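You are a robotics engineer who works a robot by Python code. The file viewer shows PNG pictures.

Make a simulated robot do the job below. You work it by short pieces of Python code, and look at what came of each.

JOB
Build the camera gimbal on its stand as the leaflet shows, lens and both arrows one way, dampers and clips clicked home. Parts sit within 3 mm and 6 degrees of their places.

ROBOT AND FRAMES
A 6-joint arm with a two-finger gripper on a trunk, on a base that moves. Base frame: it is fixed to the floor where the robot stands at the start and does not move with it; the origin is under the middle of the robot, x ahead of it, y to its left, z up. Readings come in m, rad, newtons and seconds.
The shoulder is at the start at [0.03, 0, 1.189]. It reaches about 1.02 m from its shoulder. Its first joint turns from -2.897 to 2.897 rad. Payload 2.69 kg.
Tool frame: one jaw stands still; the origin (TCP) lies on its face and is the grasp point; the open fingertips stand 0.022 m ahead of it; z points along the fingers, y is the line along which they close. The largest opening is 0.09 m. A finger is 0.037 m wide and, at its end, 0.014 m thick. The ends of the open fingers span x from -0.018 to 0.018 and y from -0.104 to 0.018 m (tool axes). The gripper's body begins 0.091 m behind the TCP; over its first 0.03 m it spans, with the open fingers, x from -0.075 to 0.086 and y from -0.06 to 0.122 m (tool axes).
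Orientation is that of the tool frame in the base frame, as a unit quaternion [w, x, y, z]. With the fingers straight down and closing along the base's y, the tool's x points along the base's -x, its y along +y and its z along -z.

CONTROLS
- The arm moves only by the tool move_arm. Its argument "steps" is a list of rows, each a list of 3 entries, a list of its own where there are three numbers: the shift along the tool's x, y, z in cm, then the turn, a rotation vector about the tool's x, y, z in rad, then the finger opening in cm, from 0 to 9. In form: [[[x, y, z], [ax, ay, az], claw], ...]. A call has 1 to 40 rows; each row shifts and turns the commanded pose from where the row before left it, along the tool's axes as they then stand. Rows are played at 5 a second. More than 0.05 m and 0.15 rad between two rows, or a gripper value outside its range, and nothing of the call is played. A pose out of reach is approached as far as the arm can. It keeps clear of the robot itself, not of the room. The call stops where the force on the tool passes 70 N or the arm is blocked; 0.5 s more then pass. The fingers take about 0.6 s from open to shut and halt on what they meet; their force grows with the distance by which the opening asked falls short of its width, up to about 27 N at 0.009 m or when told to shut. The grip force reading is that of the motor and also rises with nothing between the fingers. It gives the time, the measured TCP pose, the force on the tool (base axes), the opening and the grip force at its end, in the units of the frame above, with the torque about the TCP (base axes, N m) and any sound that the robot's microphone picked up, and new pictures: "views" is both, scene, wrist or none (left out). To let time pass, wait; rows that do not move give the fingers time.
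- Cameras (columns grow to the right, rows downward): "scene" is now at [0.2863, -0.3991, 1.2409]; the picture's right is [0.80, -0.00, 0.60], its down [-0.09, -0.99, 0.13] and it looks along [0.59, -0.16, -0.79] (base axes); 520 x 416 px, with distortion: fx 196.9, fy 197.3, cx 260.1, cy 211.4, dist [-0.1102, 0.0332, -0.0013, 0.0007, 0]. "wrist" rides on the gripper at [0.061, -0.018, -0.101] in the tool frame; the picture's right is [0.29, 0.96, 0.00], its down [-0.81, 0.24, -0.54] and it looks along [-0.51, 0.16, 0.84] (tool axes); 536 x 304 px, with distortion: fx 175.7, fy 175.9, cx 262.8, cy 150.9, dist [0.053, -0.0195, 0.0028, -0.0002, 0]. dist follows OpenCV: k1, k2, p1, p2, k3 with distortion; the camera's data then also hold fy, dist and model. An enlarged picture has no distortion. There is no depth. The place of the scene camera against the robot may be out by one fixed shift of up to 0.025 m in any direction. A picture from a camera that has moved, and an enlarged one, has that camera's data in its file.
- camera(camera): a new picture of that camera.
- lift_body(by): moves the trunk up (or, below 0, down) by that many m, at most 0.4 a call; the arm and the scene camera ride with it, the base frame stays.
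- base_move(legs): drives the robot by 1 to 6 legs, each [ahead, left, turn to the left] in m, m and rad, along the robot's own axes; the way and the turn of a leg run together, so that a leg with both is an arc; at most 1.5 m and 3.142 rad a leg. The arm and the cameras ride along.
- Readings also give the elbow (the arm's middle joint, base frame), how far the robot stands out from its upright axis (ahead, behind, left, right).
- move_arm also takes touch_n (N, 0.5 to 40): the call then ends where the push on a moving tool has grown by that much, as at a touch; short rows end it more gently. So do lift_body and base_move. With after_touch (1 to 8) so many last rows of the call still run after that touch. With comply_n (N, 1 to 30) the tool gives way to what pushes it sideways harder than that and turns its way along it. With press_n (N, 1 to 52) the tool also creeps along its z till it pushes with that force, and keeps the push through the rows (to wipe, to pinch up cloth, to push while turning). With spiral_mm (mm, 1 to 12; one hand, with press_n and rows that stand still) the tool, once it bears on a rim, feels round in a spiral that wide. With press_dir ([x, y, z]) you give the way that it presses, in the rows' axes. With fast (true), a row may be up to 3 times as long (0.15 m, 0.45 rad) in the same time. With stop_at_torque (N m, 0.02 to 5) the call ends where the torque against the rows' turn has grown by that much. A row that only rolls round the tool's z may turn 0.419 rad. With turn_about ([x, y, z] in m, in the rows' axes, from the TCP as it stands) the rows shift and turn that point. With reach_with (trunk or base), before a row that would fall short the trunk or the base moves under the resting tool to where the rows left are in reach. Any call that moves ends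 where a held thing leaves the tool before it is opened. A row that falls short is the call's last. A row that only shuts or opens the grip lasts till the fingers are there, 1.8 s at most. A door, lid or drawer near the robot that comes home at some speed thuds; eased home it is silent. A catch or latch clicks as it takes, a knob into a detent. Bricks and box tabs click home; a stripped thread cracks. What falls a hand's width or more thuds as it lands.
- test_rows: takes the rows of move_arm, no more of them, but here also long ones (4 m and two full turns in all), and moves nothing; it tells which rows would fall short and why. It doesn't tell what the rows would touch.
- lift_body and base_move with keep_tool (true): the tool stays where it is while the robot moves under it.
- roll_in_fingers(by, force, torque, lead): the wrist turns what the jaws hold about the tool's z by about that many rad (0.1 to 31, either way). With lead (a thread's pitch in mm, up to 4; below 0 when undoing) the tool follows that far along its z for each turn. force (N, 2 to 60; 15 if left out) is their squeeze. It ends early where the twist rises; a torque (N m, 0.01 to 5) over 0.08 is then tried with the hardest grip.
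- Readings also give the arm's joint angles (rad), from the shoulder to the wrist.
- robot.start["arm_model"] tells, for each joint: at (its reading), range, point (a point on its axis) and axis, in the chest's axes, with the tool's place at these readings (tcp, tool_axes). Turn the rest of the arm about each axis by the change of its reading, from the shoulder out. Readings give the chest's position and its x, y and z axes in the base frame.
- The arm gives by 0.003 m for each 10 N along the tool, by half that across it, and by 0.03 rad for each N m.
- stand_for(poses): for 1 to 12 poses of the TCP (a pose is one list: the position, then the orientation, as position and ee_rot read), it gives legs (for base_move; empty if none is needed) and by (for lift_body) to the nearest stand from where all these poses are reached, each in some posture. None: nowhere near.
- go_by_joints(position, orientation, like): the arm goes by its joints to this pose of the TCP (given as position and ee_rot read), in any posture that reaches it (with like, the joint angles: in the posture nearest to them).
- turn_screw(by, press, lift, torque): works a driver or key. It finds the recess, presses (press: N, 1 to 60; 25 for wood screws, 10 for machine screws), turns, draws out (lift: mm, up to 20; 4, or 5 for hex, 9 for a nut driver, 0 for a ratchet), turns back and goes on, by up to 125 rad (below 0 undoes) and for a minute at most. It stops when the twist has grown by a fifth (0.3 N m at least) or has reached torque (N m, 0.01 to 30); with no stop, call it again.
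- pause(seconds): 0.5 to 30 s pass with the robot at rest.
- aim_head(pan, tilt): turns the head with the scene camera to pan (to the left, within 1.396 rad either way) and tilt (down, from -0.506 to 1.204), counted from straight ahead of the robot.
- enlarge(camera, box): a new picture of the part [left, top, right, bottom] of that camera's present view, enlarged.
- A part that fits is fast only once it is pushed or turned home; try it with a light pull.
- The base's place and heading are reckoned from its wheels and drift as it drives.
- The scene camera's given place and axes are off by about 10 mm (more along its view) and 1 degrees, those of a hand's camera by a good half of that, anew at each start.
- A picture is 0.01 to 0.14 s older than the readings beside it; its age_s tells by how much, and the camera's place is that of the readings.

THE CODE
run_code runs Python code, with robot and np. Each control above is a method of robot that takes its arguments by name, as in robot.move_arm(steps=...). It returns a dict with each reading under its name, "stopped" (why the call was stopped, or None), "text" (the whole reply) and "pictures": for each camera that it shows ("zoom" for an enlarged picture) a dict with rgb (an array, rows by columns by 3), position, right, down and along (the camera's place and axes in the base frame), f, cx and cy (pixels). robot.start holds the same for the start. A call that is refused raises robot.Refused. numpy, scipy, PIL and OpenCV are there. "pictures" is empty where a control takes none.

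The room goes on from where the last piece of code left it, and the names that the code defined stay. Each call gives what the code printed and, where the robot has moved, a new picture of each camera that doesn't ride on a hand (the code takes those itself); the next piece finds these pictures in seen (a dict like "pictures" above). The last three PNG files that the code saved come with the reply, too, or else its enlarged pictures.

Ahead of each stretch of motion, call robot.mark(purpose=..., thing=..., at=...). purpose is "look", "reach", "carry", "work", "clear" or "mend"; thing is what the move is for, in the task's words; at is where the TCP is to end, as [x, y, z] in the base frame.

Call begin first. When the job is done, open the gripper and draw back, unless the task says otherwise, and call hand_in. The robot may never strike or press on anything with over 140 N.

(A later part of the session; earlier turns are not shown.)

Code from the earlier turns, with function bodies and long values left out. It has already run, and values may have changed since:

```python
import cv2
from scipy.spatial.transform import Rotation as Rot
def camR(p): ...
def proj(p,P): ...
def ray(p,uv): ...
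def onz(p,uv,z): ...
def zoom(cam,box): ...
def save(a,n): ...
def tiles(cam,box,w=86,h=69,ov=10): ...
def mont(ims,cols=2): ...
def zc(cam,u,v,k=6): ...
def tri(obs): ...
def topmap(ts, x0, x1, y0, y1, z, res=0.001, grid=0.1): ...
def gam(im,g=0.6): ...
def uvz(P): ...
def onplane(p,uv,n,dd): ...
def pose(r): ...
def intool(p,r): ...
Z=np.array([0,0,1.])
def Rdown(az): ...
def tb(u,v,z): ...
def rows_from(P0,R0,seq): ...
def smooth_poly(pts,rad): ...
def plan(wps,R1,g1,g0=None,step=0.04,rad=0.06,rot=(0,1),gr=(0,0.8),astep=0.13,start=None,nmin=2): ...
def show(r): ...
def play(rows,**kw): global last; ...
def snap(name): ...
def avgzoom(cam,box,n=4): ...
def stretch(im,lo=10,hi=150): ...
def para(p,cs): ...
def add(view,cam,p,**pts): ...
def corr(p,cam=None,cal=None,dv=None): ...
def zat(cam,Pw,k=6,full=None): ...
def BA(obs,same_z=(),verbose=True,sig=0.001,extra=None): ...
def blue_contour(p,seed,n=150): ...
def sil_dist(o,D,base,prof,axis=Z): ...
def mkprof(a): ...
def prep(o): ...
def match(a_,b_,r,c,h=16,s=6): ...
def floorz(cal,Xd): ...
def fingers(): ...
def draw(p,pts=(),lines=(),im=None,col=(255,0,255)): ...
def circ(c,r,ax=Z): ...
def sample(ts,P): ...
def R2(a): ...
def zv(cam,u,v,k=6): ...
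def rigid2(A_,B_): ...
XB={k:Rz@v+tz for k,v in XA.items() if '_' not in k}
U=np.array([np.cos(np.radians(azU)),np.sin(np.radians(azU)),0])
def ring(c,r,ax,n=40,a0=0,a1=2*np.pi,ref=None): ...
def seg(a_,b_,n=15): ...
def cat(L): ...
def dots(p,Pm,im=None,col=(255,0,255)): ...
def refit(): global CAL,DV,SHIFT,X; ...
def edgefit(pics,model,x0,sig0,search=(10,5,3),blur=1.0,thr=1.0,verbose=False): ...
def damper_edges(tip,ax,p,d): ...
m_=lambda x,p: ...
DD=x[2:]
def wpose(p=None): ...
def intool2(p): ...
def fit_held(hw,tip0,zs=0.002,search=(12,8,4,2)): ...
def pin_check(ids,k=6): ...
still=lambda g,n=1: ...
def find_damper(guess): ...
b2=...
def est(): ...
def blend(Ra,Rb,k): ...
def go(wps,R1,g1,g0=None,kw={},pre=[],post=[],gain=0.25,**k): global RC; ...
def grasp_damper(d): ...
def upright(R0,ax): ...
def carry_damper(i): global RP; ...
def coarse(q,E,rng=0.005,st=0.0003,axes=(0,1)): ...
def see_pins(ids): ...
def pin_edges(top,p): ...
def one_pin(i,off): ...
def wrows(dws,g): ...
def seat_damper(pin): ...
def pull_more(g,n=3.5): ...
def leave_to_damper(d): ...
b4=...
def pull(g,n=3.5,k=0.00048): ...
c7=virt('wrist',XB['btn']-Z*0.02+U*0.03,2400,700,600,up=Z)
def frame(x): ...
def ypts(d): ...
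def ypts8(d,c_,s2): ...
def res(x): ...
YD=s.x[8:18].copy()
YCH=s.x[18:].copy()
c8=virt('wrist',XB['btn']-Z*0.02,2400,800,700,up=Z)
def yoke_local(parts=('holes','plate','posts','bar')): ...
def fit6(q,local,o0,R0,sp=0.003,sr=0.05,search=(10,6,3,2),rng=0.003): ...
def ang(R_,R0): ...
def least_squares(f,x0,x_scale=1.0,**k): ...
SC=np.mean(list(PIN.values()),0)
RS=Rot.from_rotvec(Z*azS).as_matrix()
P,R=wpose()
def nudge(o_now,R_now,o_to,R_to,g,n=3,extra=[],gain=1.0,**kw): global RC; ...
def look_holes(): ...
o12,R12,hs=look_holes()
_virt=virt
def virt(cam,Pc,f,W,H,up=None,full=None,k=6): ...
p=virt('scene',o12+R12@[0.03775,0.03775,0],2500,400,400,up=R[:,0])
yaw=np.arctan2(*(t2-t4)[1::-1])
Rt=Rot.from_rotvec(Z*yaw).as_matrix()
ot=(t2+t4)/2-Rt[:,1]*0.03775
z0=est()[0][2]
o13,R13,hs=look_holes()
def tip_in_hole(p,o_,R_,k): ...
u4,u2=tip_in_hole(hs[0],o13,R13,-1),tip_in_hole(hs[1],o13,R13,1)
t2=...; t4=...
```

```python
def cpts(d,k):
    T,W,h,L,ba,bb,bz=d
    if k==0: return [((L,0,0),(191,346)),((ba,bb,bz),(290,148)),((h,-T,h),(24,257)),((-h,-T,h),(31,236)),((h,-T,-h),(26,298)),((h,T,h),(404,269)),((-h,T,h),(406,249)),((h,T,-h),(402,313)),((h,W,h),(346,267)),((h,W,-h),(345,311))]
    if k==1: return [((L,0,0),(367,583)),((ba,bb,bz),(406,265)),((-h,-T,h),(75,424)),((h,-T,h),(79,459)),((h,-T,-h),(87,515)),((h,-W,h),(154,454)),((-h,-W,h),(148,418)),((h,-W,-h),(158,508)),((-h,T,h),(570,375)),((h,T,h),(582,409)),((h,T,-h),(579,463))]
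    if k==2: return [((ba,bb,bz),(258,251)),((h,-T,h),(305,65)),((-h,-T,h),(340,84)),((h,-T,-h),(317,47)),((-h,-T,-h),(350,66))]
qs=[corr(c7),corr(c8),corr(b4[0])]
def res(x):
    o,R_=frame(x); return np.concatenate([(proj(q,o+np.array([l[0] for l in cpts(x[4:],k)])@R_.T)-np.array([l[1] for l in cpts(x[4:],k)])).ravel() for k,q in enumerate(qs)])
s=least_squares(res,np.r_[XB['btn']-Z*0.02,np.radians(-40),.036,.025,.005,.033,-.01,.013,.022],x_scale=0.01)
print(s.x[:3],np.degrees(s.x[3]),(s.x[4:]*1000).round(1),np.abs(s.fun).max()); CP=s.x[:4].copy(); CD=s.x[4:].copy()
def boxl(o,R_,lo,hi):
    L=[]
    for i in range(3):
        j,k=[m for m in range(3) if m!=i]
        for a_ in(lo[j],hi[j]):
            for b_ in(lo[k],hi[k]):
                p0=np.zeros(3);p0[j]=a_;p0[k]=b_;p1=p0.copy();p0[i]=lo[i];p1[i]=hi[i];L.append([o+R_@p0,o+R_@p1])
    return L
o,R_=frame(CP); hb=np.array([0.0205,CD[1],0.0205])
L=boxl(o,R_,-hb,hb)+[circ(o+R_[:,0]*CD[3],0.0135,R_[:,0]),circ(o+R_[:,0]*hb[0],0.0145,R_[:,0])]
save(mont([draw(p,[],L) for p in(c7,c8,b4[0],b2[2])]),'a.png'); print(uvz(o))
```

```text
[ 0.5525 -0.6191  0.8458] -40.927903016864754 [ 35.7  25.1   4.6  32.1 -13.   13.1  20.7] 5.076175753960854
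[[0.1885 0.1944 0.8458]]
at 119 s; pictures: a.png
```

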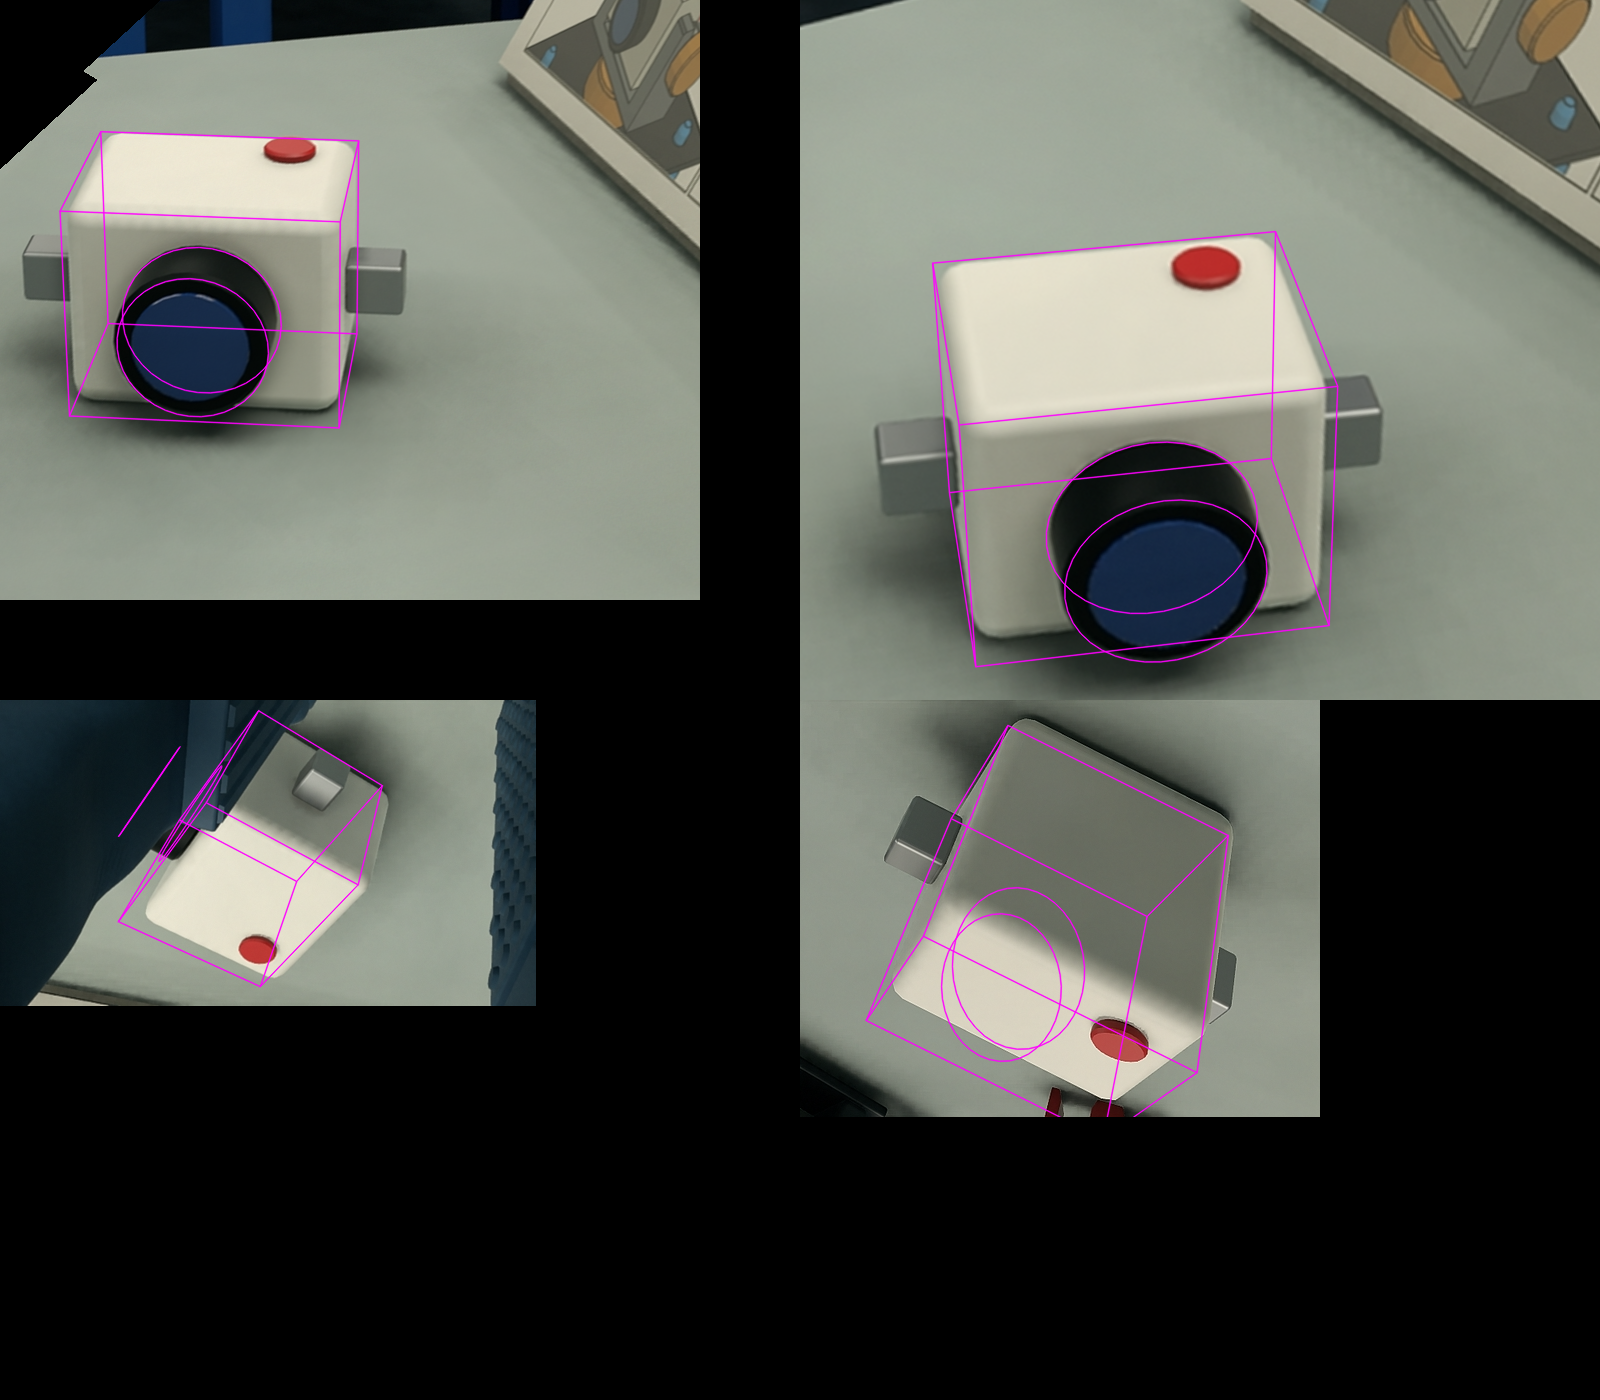

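```python
YS=(o13.copy(),R13.copy())
P,R=est()
robot.mark(purpose='clear',thing='gimbal plate',at=(P+Z*0.055).tolist())
play([[[0,0,-0.45],[0,0,0],1.5],[[0,0,0],[0,0,0],3.6],[[0,0.2,-0.1],[0,0,0],4.2],[[0,0.1,-1],[0,0,0],4.2],[[0,0,-2],[0,0,0],4.2],[[0,0,-2.5],[0,0,0],4.2]])
o,RK=frame(CP); o=o.copy(); o[2]=0.843; RG=Rdown(np.degrees(CP[3])-90)
g=o+RK@[-0.022-0.004,0,0.016]; hov=g+Z*0.05
robot.mark(purpose='reach',thing='camera',at=g.tolist())
P,R=est(); dr=hov-P; dr[2]=0; dr/=np.linalg.norm(dr)
go([np.r_[(P+dr*0.015)[:2],1.005],np.r_[(hov-dr*0.03)[:2],0.975],hov],RG,6.8,4.2,step=0.04,rad=0.07,rot=(0.08,0.9),astep=0.145)
w=snap('b9'); save(cv2.resize(gam(w,0.8),None,fx=2,fy=2,interpolation=cv2.INTER_CUBIC),'c.png')
P,R=wpose(); c9=virt('wrist',o,1500,1100,900,up=R[:,2]+R[:,0]); save(c9,'a.png')
```

```text
t 120.8 pos [ 0.9276 -0.7717  0.9827] az -19.23 z-axis [-0.0016  0.0023 -1.    ] F [1.5, 0.5, 0.5] T [-0.01, 0.01, 0.01] w 0.0423 gf 0.1 stopped None
    joint angles: [0.445, 0.698, 0.0, 1.705, 0.002, 0.735, -2.011]
    joints allow a turn about the tool's z of: [4.887, -0.873]
t 125.6 pos [ 0.5328 -0.6031  0.9079] az -131.07 z-axis [-0.0017  0.0036 -1.    ] F [0.7, -1.3, -0.6] T [0.0, 0.0, 0.01] w 0.0673 gf 0.0 stopped None
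    joint angles: [-0.314, 0.833, 0.0, 1.691, 0.003, 0.609, 0.7]
    joints allow a turn about the tool's z of: [2.269, -3.665]
at 126 s; pictures: scene, c.png, a.png
```

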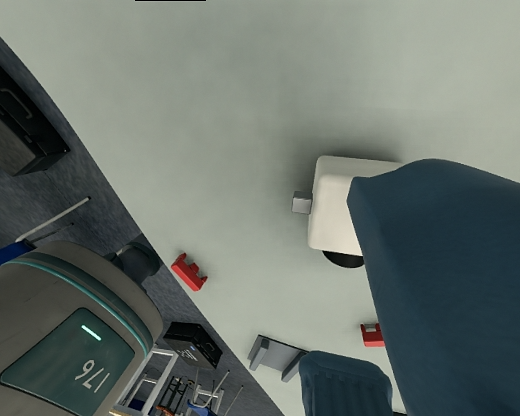

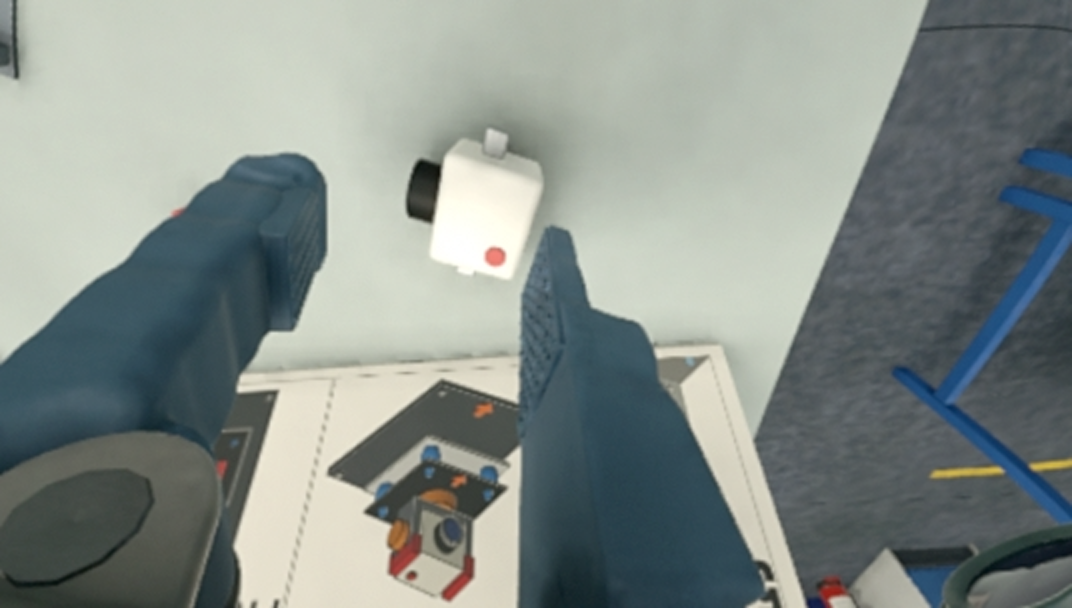

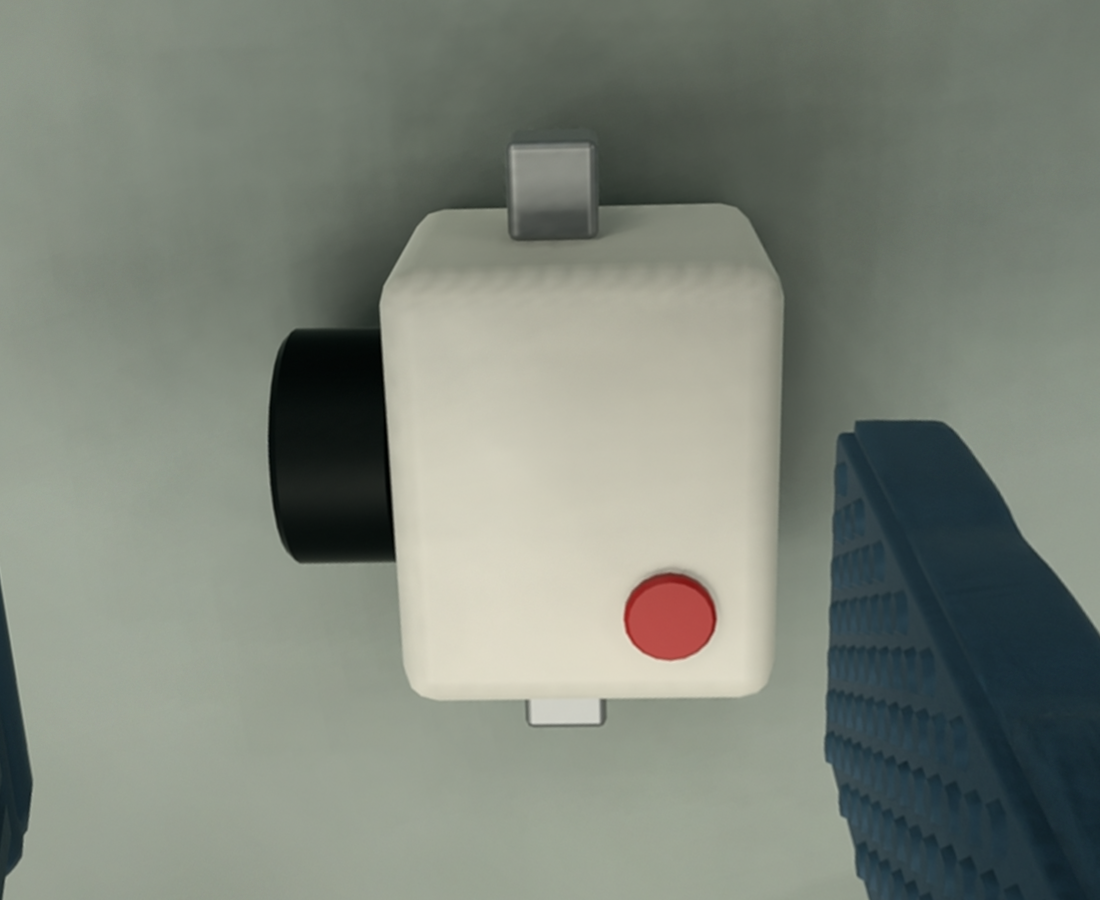

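```python
_cpts=cpts
def cpts(d,k):
    T,W,h,L,ba,bb,bz=d
    if k==3: return [((h,-T,h),(509,143)),((-h,-T,h),(596,142)),((h,-W,h),(510,240)),((-h,-W,h),(599,239)),((h,T,h),(527,726)),((-h,T,h),(606,725)),((ba,bb,bz),(671,619))]
    return _cpts(d,k)
qs=[corr(c7),corr(c8),corr(b4[0]),corr(c9)]
def res(x):
    o,R_=frame(x); dv=np.r_[x[11:],0,0,0].reshape(4,3)
    return np.concatenate([(proj(q,o+dv[k]+np.array([l[0] for l in cpts(x[4:11],k)])@R_.T)-np.array([l[1] for l in cpts(x[4:11],k)])).ravel() for k,q in enumerate(qs)]+[dv.ravel()/0.0008])
s=least_squares(res,np.r_[CP,CD,np.zeros(9)],x_scale=0.01)
print(s.x[:3],np.degrees(s.x[3]),(s.x[4:]*1000).round(1),np.abs(s.fun).max()); CP=s.x[:4].copy(); CD=s.x[4:11].copy()
def cam_edges(o,R_,p,d):
    T,W,h,L,ba,bb,bz,A,B,H,rr,br,lr=d; cl=R_.T@(p['position']-o); Ls=[]
    def sil(p0,p1,r,n=14,out=None):
        p0,p1=np.array(p0,float),np.array(p1,float); m=(p0+p1)/2; nn=np.cross(p1-p0,cl-m); nn/=np.linalg.norm(nn)
        if nn@(m if out is None else np.array(out))<0: nn=-nn
        return seg(p0+nn*r,p1+nn*r,n)
    a_,b_,c_=A-rr,B-rr,H-rr
    Ls+=[sil((-a_,-b_,c_),(-a_,b_,c_),rr),sil((a_,-b_,c_),(a_,b_,c_),rr),sil((-a_,b_,c_),(a_,b_,c_),rr),sil((-a_,-b_,-c_),(-0.007,-b_,-c_),rr,7),sil((a_,-b_,-c_),(0.007,-b_,-c_),rr,7)]
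    Ls+=[seg((k*h,-T,h-.0003),(k*h,-W,h-.0003),8) for k in(-1,1)]+[seg((-h,-T,h),(h,-T,h),8),seg((-h,-W,h),(h,-W,h),8)]
    Ls+=[ring(np.array([ba,bb,bz]),br,Z,24,-0.2,3.3)]
    Ls+=[sil((A+0.004,0,0),(L-0.002,0,0),lr,6,(0,k,0)) for k in(-1,1)]
    Pl,Tl=cat(Ls); return o+Pl@R_.T,Tl@R_.T
q=corr(c9)
m_=lambda x,p: cam_edges(*frame(x),p,x[4:])
x=edgefit([q],m_,np.r_[CP,CD,0.0205,0.025,0.0195,0.0035,0.005,0.014],np.r_[1e-3,1e-3,1e-5,.02,np.ones(7)*2e-4,.002,3e-4,.002,1e-4,5e-4,.001],search=(14,8,4,2),verbose=True)
CP=x[:4].copy(); CD2=x[4:].copy(); print(CP,np.degrees(CP[3]),(CD2*1000).round(1)); save(dots(q,m_(x,q)[0],c9['rgb']),'a.png')
o,RK=frame(CP); print('lens top front',RK.T@(onz(q,(269,440),o[2]+0.0125)[0]-o)*1000)
k9=[zv('scene',190,272),zv('scene',372,335)]; save(mont(k9),'b.png')
```

```text
[ 0.5508 -0.619   0.8433] -41.08600420852602 [ 35.7  25.3   4.7  32.1 -12.   13.   21.4   0.2   0.7   2.1   1.1   0.9   1.6   1.6   0.5   1. ] 4.147970925171933
edges 107 of 124 within 1px 106
[ 0.551  -0.6192  0.8433 -0.7181] -41.142301425097756 [ 35.6  25.1   4.3  32.1 -12.1  13.   21.4  21.   25.   19.5   3.5   4.9  13.9]
lens top front [31.5154 -5.1354 12.5   ]
at 126 s; pictures: a.png, b.png
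```

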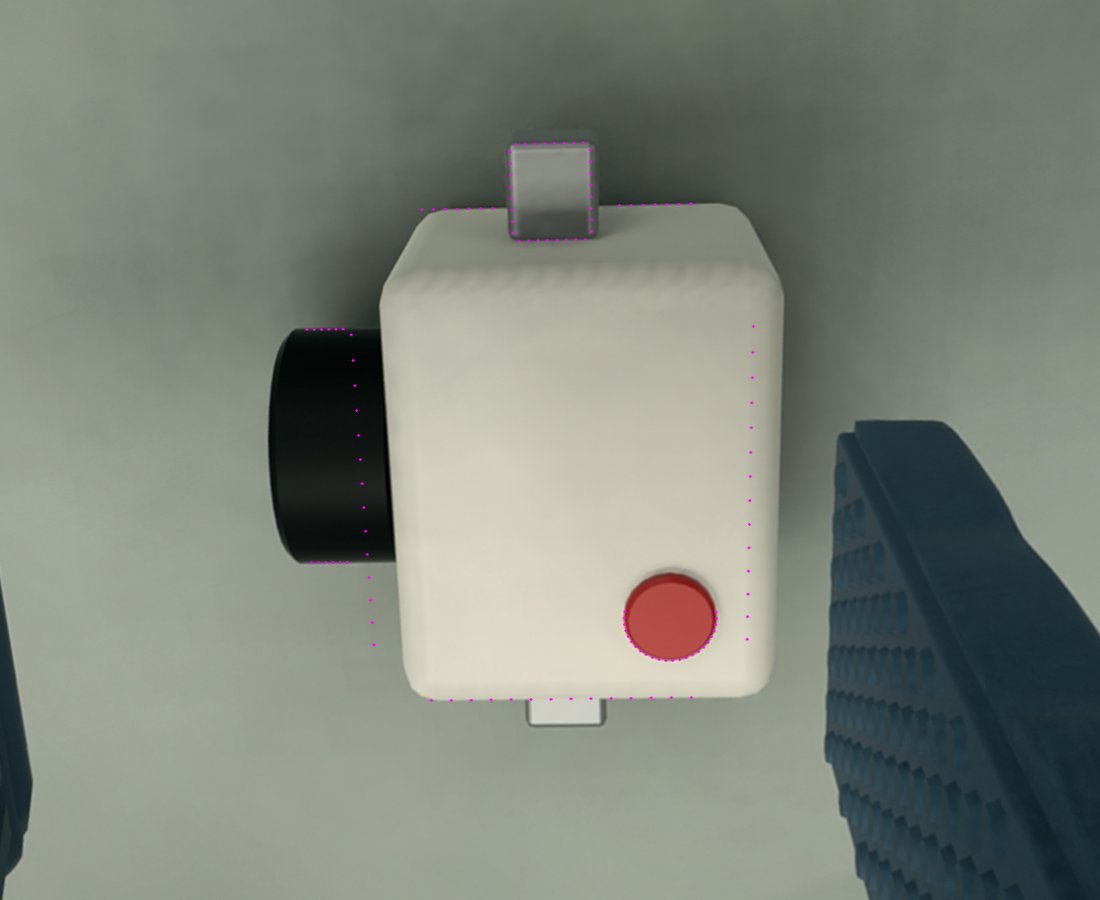

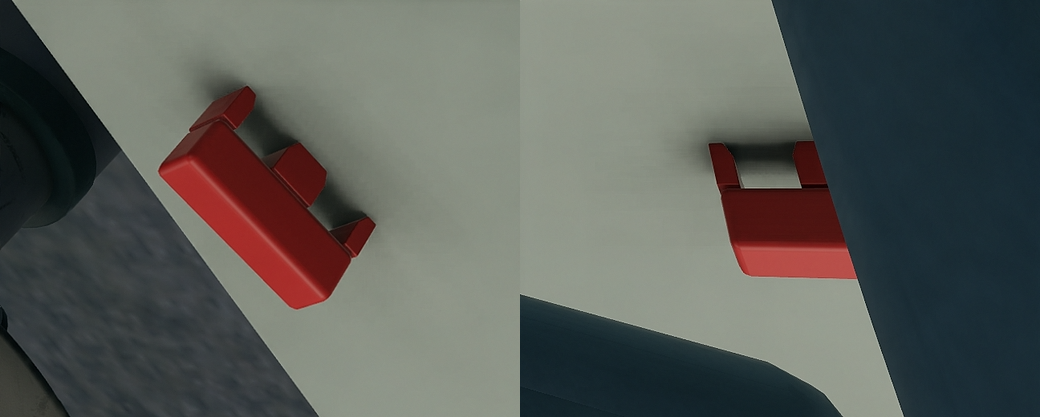

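```python
def cam_edges(o,R_,p,d):
    T,W,h,L,ba,bb,bz,A,B,H,rr,br,lr,A2=d; cl=R_.T@(p['position']-o); Ls=[]
    def sil(p0,p1,r,n=14,out=None):
        p0,p1=np.array(p0,float),np.array(p1,float); m=(p0+p1)/2; nn=np.cross(p1-p0,cl-m); nn/=np.linalg.norm(nn)
        if nn@(m if out is None else np.array(out))<0: nn=-nn
        return seg(p0+nn*r,p1+nn*r,n)
    a_,a2,b_,c_=A-rr,A2-rr,B-rr,H-rr
    Ls+=[sil((-a2,-b_,c_),(-a2,b_,c_),rr),sil((a_,-b_,c_),(a_,b_,c_),rr),sil((-a2,b_,c_),(a_,b_,c_),rr),sil((-a2,-b_,-c_),(-0.007,-b_,-c_),rr,9),sil((a_,-b_,-c_),(0.007,-b_,-c_),rr,7)]
    Ls+=[sil((-a2,-b_,-c_),(-a2,-b_,c_),rr,10,(-1,0,0)),sil((a_,-b_,-c_),(a_,-b_,c_),rr,10,(1,0,0))]
    Ls+=[seg((k*h,-T,h-.0003),(k*h,-W,h-.0003),8) for k in(-1,1)]+[seg((-h,-T,h),(h,-T,h),8),seg((-h,-W,h),(h,-W,h),8)]
    Ls+=[ring(np.array([ba,bb,bz]),br,Z,24,-0.2,3.3)]
    Ls+=[sil((A+0.004,0,0),(L-0.003,0,0),lr,6,(0,k,0)) for k in(-1,1)]
    Pl,Tl=cat(Ls); return o+Pl@R_.T,Tl@R_.T
CD2=np.r_[CD2,0.024]; CD2[7]=0.018; CD2[2]=0.0049
x=edgefit([q],m_,np.r_[CP,CD2],np.r_[1e-3,1e-3,1e-5,.02,2e-4,2e-4,2e-5,np.ones(4)*2e-4,.002,3e-4,.002,5e-4,5e-4,.001,.002],search=(6,4,2,2),verbose=True)
CP=x[:4].copy(); CD2=x[4:].copy(); print(CP,np.degrees(CP[3]),(CD2*1000).round(1))
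o,RK=frame(CP); RG=Rdown(np.degrees(CP[3])-90)
P,R=wpose(); Pe=est()[0]
g=o+RK@[-CD2[-1]-0.0025,0,0.015]+(Pe-P)
go([g+Z*0.028-RK[:,0]*0.001,g],RG,6.8,step=0.014,rad=0.02)
RKT=np.array([[0,-1,0],[-1,0,0],[0,0,-1.]])
def fit_cam(o0,R0,rng=0.003,f=1200):
    P,R=wpose(); p=virt('wrist',o0,f,1100,1000,up=R[:,2]+R[:,0]); q=corr(p)
    m_=lambda x,p_: cam_edges(o0+x[:3],Rot.from_rotvec(x[3:]).as_matrix()@R0,p_,CD2)
    c0=coarse(q,m_(np.zeros(6),q)[0],rng) if rng else np.zeros(3)
    x=edgefit([q],m_,np.r_[c0,0,0,0],[.003]*3+[.05]*3,search=(10,6,3,2),verbose=True)
    o_,R_=o0+x[:3],Rot.from_rotvec(x[3:]).as_matrix()@R0
    print('camera in tool',R.T@(o_-P)*1000,ang(R.T@R_,RKT),'world',o_)
    return o_,R_,dots(q,m_(x,q)[0],p['rgb']),p
o1,R1,im,_=fit_cam(o,RK); save(im,'a.png')
```

```text
edges 144 of 146 within 1px 138
[ 0.5508 -0.619   0.8433 -0.7183] -41.15493712536445 [ 35.7  25.2   4.9  32.1 -11.9  13.   21.4  18.1  25.   19.8   3.9   4.9  13.9  23.9]
t 127.4 pos [ 0.5297 -0.6003  0.8589] az -131.07 z-axis [-0.0017  0.0036 -1.    ] F [0.2, 1.2, 1.6] T [-0.02, 0.0, 0.01] w 0.0673 gf 0.1 stopped None
    joint angles: [-0.318, 0.934, 0.0, 1.658, 0.003, 0.541, 0.702]
    joints allow a turn about the tool's z of: [2.269, -3.665]
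edges 144 of 146 within 1px 131
camera in tool [  0.2129 -26.9543  14.7615] [0.09 0.   0.12] world [ 0.5515 -0.6178  0.844 ]
at 127 s; pictures: scene, a.png
```

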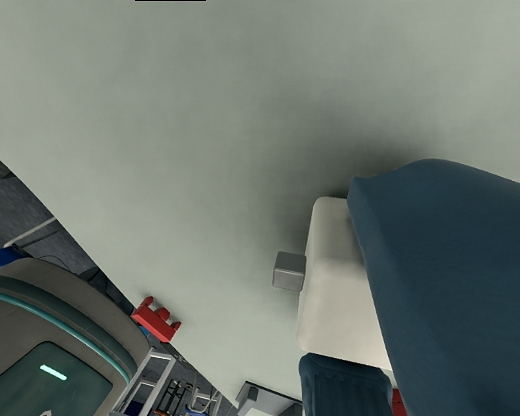

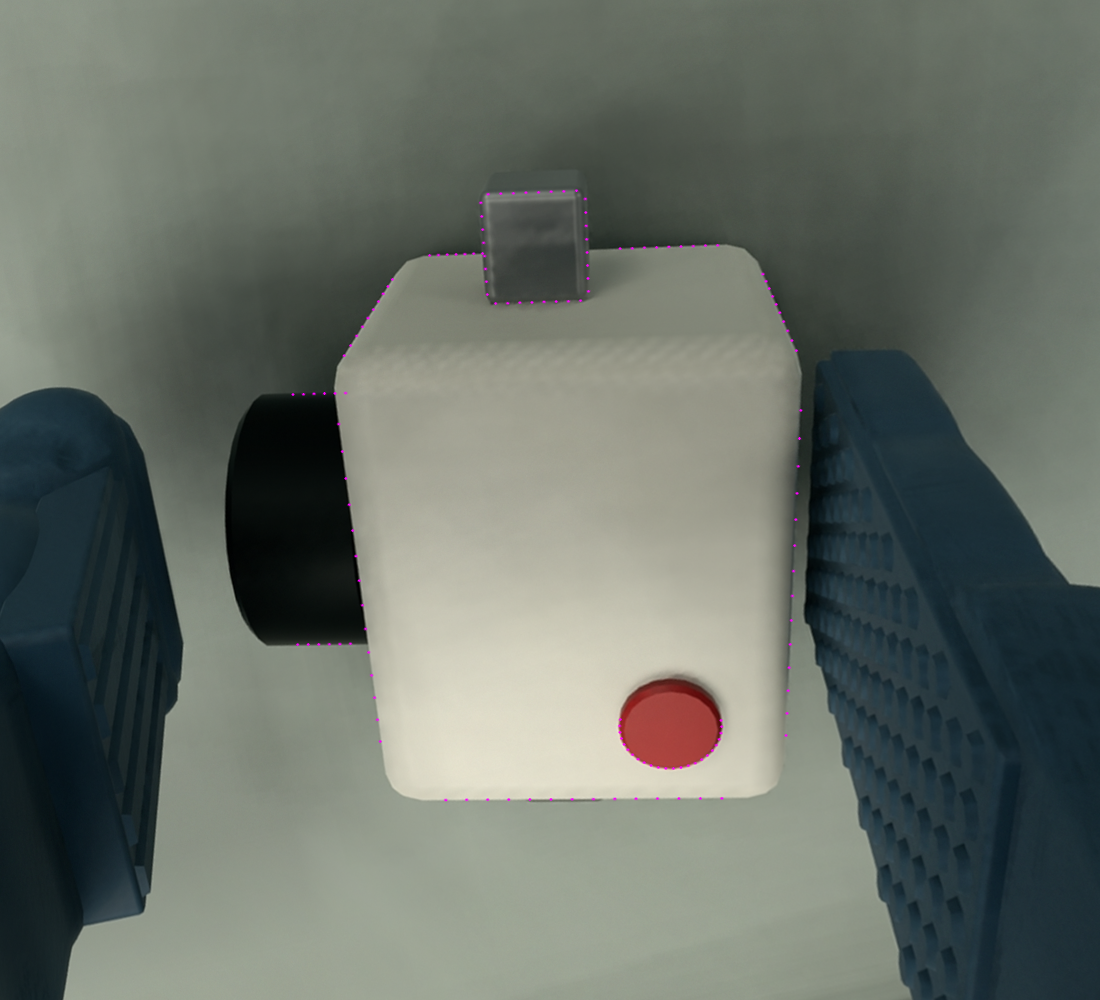

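```python
play([[[0,-0.14,0.1],[0,0,0],6.2],[[0,-0.13,0.1],[0,0,0],5.8],[[0,0,0],[0,0,0],5.4],[[0,0,0],[0,0,0],4.5]])
o2,R2k,im,_=fit_cam(o1,R1); save(im,'a.png')
```

```text
t 128.6 pos [ 0.5325 -0.6023  0.8572] az -131.07 z-axis [-0.0026  0.001  -1.    ] F [0.1, 0.2, 1.1] T [-0.02, -0.02, -0.02] w 0.0553 gf 25.7 stopped None
    mean force: [0.58, 0.1, 1.2]
    joint angles: [-0.314, 0.934, 0.0, 1.662, 0.0, 0.539, 0.702]
    joints allow a turn about the tool's z of: [2.269, -3.665]
edges 144 of 146 within 1px 134
camera in tool [  0.587  -23.0469  13.5617] [-0.17 -0.08 -0.01] world [ 0.55   -0.6164  0.8442]
at 129 s; pictures: scene, a.png
```

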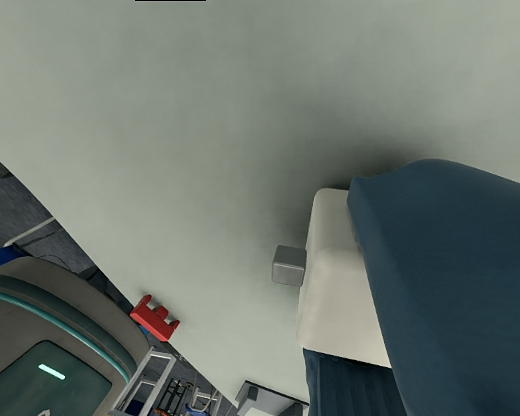

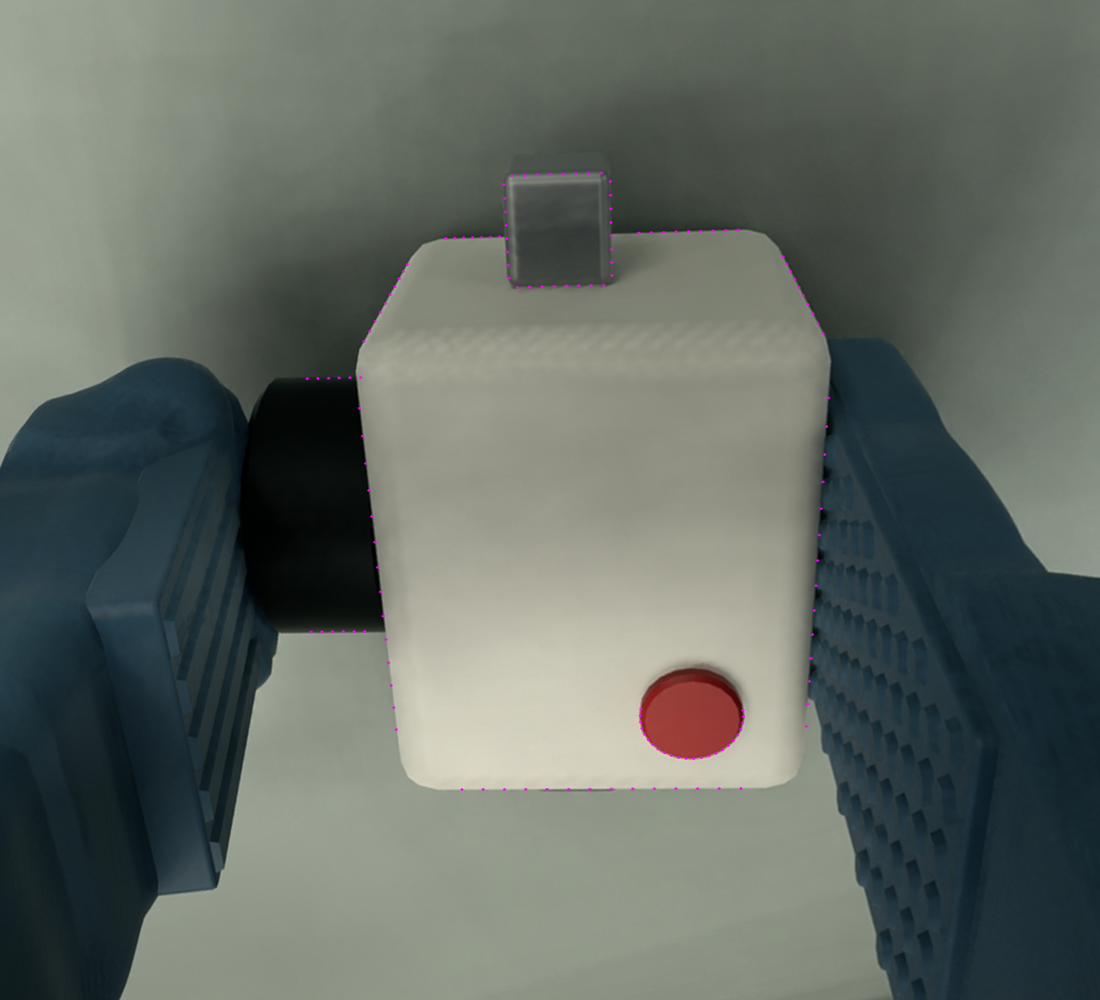

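```python
P,R=wpose(); HK=(R.T@(o2-P),R.T@R2k)
RP=RS@HK[1].T; tgt=np.r_[SC[:2],0.978]-RP@HK[0]
robot.mark(purpose='carry',thing='camera',at=(tgt-Z*0.0417).tolist())
P,R=est(); dr=tgt-P; dr[2]=0; dr/=np.linalg.norm(dr)
go([P+Z*0.07,np.r_[(P+dr*0.16)[:2],1.015],np.r_[tgt[:2],1.025],tgt],RP,4.5,step=0.036,rad=0.07,rot=(0.2,0.9))
P,R=wpose()
o3,R3,im,_=fit_cam(P+R@HK[0],R@HK[1],rng=0); save(im,'a.png')
k10=virt('wrist',np.r_[SC[:2],0.93]-U*0.02,1000,1200,1000,up=R[:,2]+R[:,0])
oy=np.r_[SC[:2],0.8905]
save(draw(k10,[],boxl(oy,RS,[-0.0514,-0.0514,-0.003],[0.0514,0.0514,0])+boxl(oy,RS,[-YD[3],-YD[1],YD[7]],[YD[3],-YD[2],YD[9]]),gam(k10,0.7)),'b.png')
```

```text
t 133.3 pos [ 0.9609 -0.7414  0.9916] az 161.24 z-axis [ 0.002  -0.0003 -1.    ] F [0.0, -0.3, -0.5] T [0.03, -0.01, -0.02] w 0.0553 gf 25.2 stopped None
    joint angles: [0.454, 0.771, 0.0, 1.527, 0.002, 0.838, 1.117]
    joints allow a turn about the tool's z of: [1.745, -4.014]
edges 145 of 146 within 1px 137
camera in tool [  0.6157 -22.9718  13.5833] [-0.12 -0.08  0.09] world [ 0.9515 -0.7641  0.9781]
at 133 s; pictures: scene, a.png, b.png
```

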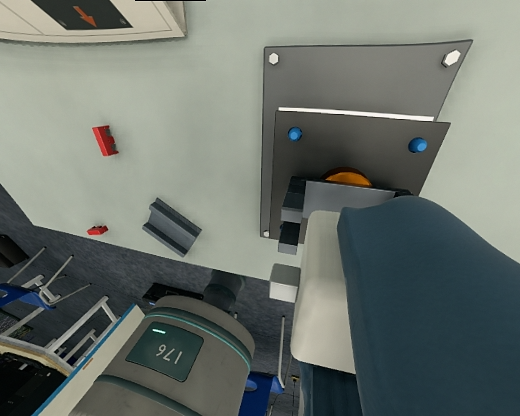

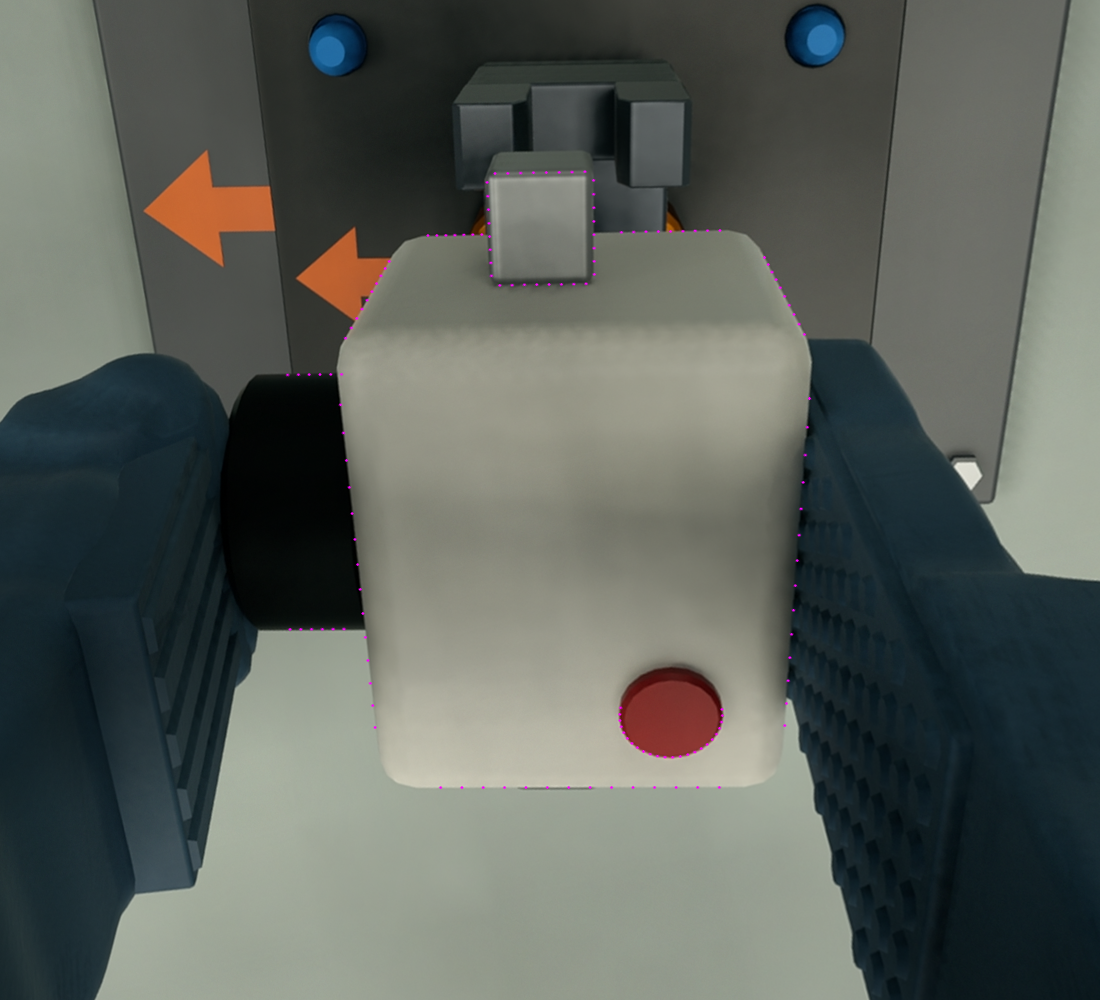

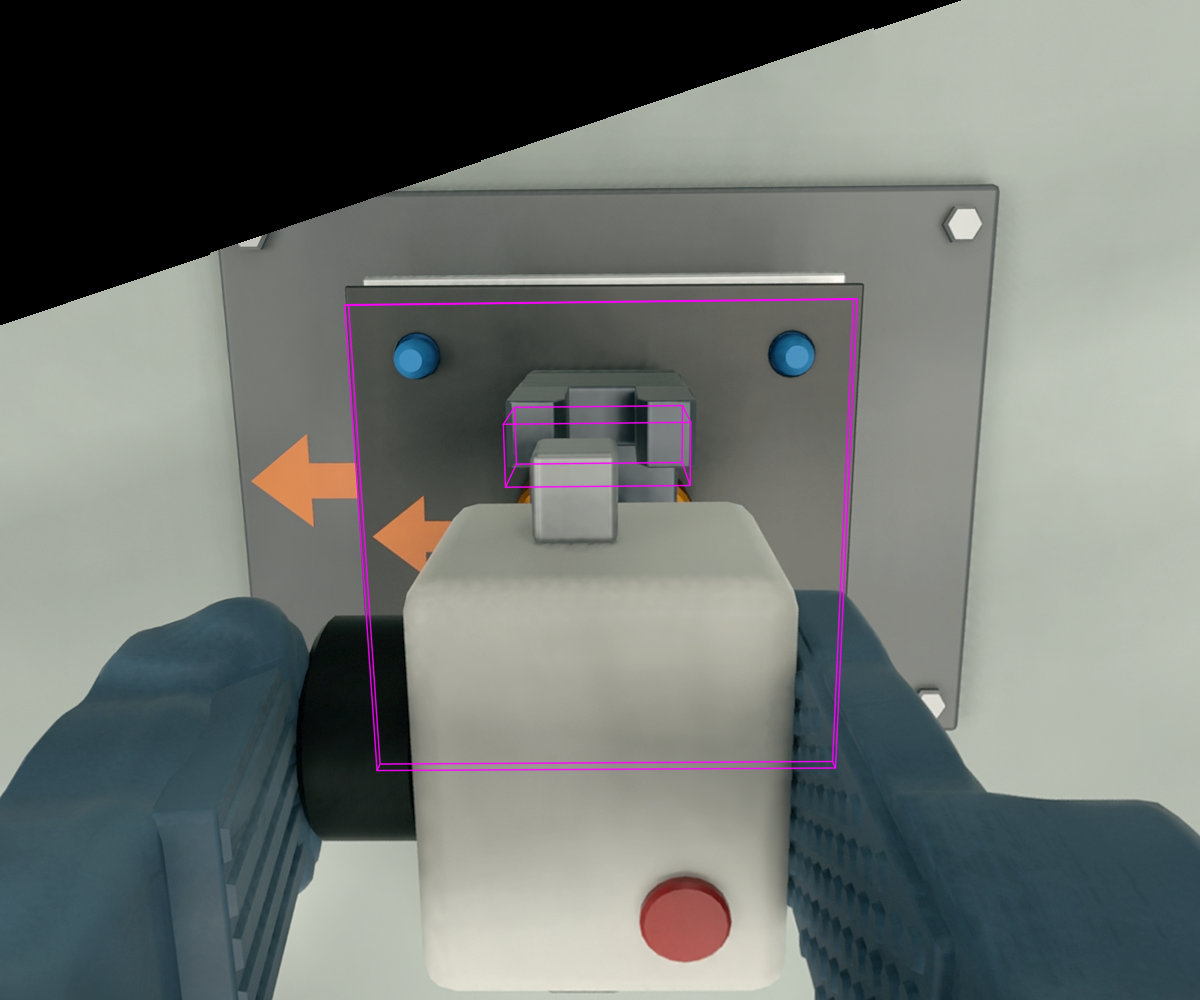

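```python
def yoke_near(j=-1,inner=True,posts=True,bl=0.01):
    ph,Wo,Wi,D,s_,z0,z1,z2,z3,z4=YD; c_,s2=YCH; L=[seg((-ph,j*ph,0),(ph,j*ph,0),24)]
    for k in(-1,1):
        L+=[seg((k*ph,j*ph,0),(k*ph,-j*bl,0),16)]
        if posts:
            L+=[seg((k*s2,j*Wo,z4),(k*(D-c_),j*Wo,z4),8),seg((k*s2,j*(Wi+0.005),z4),(k*s2,j*Wo,z4),5),seg((k*D,j*Wi,z3),(k*D,j*Wo,z3),8)]
            if inner: L+=[seg((k*(s2+0.003),j*Wi,z4),(k*(D-c_),j*Wi,z4),5)]
    return cat(L)
def fit_yoke(p,o0,local,rng=0.005,sr=0.003):
    q=corr(p); Pl,Tl=local
    def m_(x,p_):
        R_=Rot.from_rotvec(x[3:]).as_matrix()@RS; return o0+x[:3]+Pl@R_.T,Tl@R_.T
    c0=coarse(q,m_(np.zeros(6),q)[0],rng)
    x=edgefit([q],m_,np.r_[c0,0,0,0],[.003,.003,.002,sr,sr,.02],search=(8,5,3,2),verbose=True)
    return o0+x[:3],Rot.from_rotvec(x[3:]).as_matrix()@RS,dots(q,m_(x,q)[0])
oy1,Ry1,im=fit_yoke(k10,oy,yoke_near()); save(im,'a.png')
print(oy1,ang(Ry1,RS),'camera in yoke frame',Ry1.T@(o3-oy1)*1000,ang(Ry1.T@R3,np.eye(3)))
k11=[zv('scene',105,140),zv('scene',100,228)]; save(mont(k11),'b.png')
```

```text
edges 108 of 108 within 1px 108
[ 0.9509 -0.7613  0.8927] [ 0.09  0.14 -0.37] camera in yoke frame [ 2.468   1.2161 85.3467] [0.17 0.07 0.22]
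at 133 s; pictures: a.png, b.png
```

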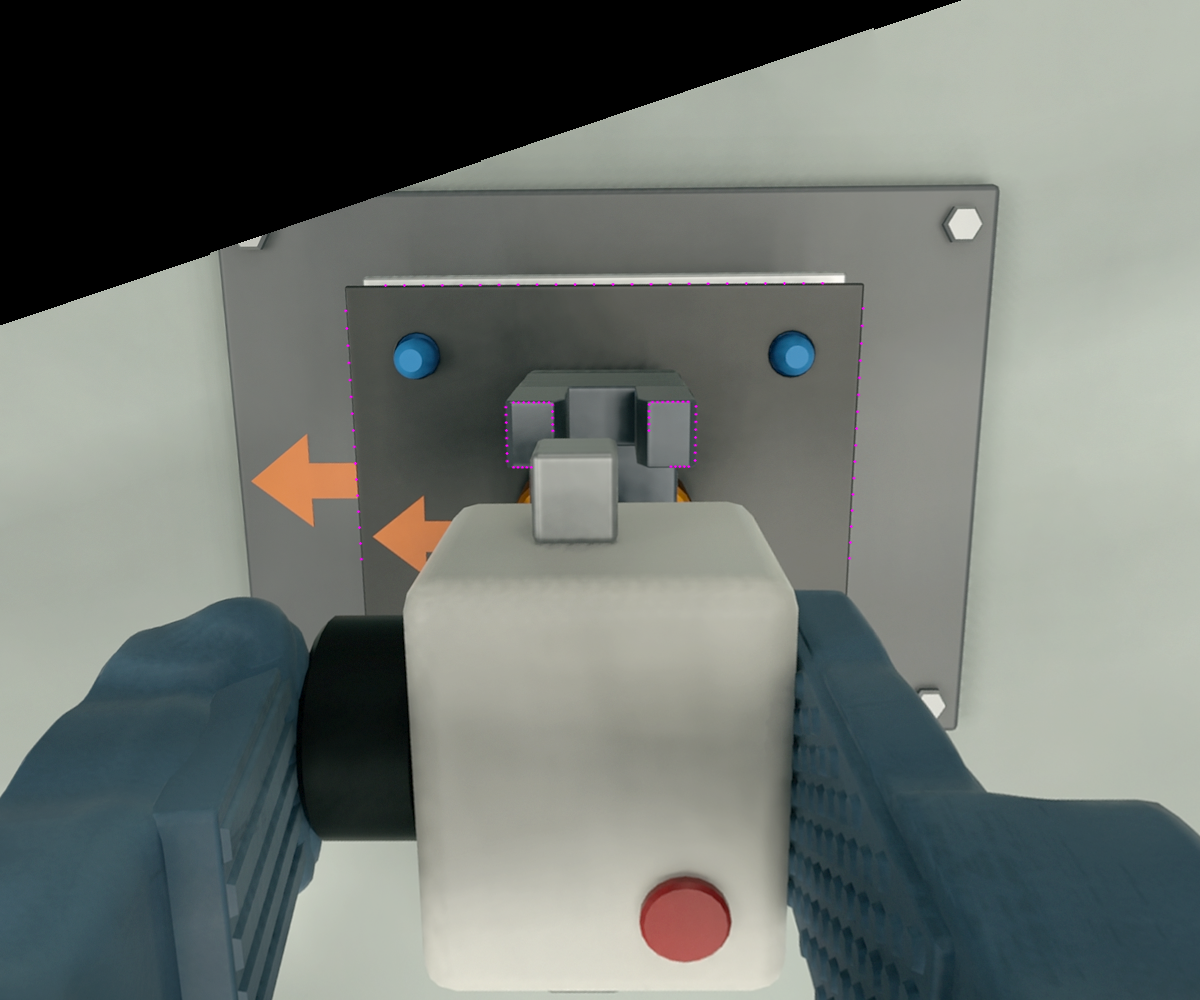

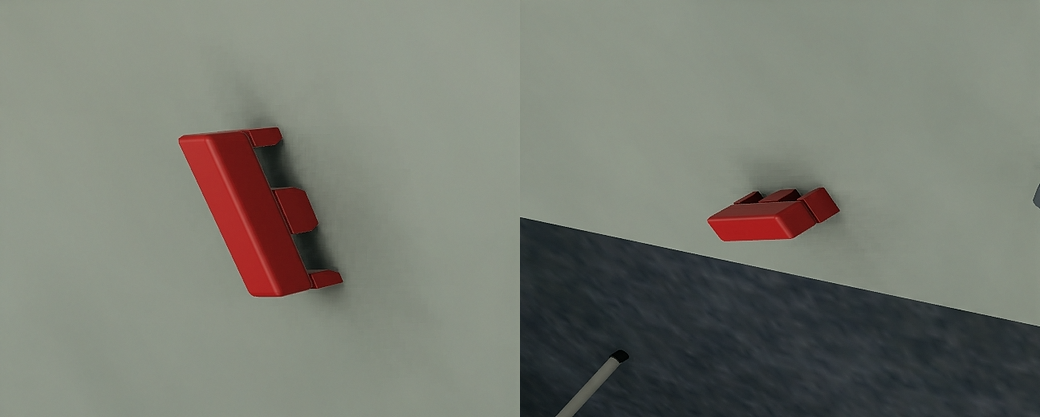

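```python
P,R=wpose(); HK=(R.T@(o3-P),R.T@R3)
Rlev=Rot.from_rotvec(Z*np.radians(ang(Ry1,RS)[2])).as_matrix()@RS
nudge(o3,R3,oy1+Z*0.080,Rlev,4.5,n=2,extra=[-Z*0.0043]*3,gain=0.7,touch_n=5)
def cam_vs_yoke():
    P,R=wpose(); o_,R_,im,p=fit_cam(P+R@HK[0],R@HK[1],rng=0,f=900)
    oy_,Ry_,im2=fit_yoke(p,oy1,yoke_near(inner=False),rng=0.004); save(np.where((im==[255,0,255]).all(2,keepdims=True),im,im2),'a.png')
    print('camera in yoke frame',Ry_.T@(o_-oy_)*1000,ang(Ry_.T@R_,np.eye(3))); return o_,R_,oy_,Ry_
o4,R4,oy2,Ry2=cam_vs_yoke()
```

```text
t 134.7 pos [ 0.9614 -0.7396  0.973 ] az 161.24 z-axis [ 0.002  -0.0003 -1.    ] F [-0.6, -0.3, -0.4] T [0.04, 0.01, -0.03] w 0.0553 gf 25.2 stopped None
    joint angles: [0.45, 0.803, 0.0, 1.525, 0.002, 0.808, 1.119]
    joints allow a turn about the tool's z of: [1.745, -4.014]
edges 146 of 146 within 1px 133
camera in tool [  0.4845 -22.9707  13.7257] [-0.13  0.06  0.03] world [ 0.9529 -0.7618  0.9601]
edges 98 of 98 within 1px 98
camera in yoke frame [ 0.0288  0.3398 66.4021] [0.01 0.04 0.33]
at 135 s; pictures: scene, a.png
```

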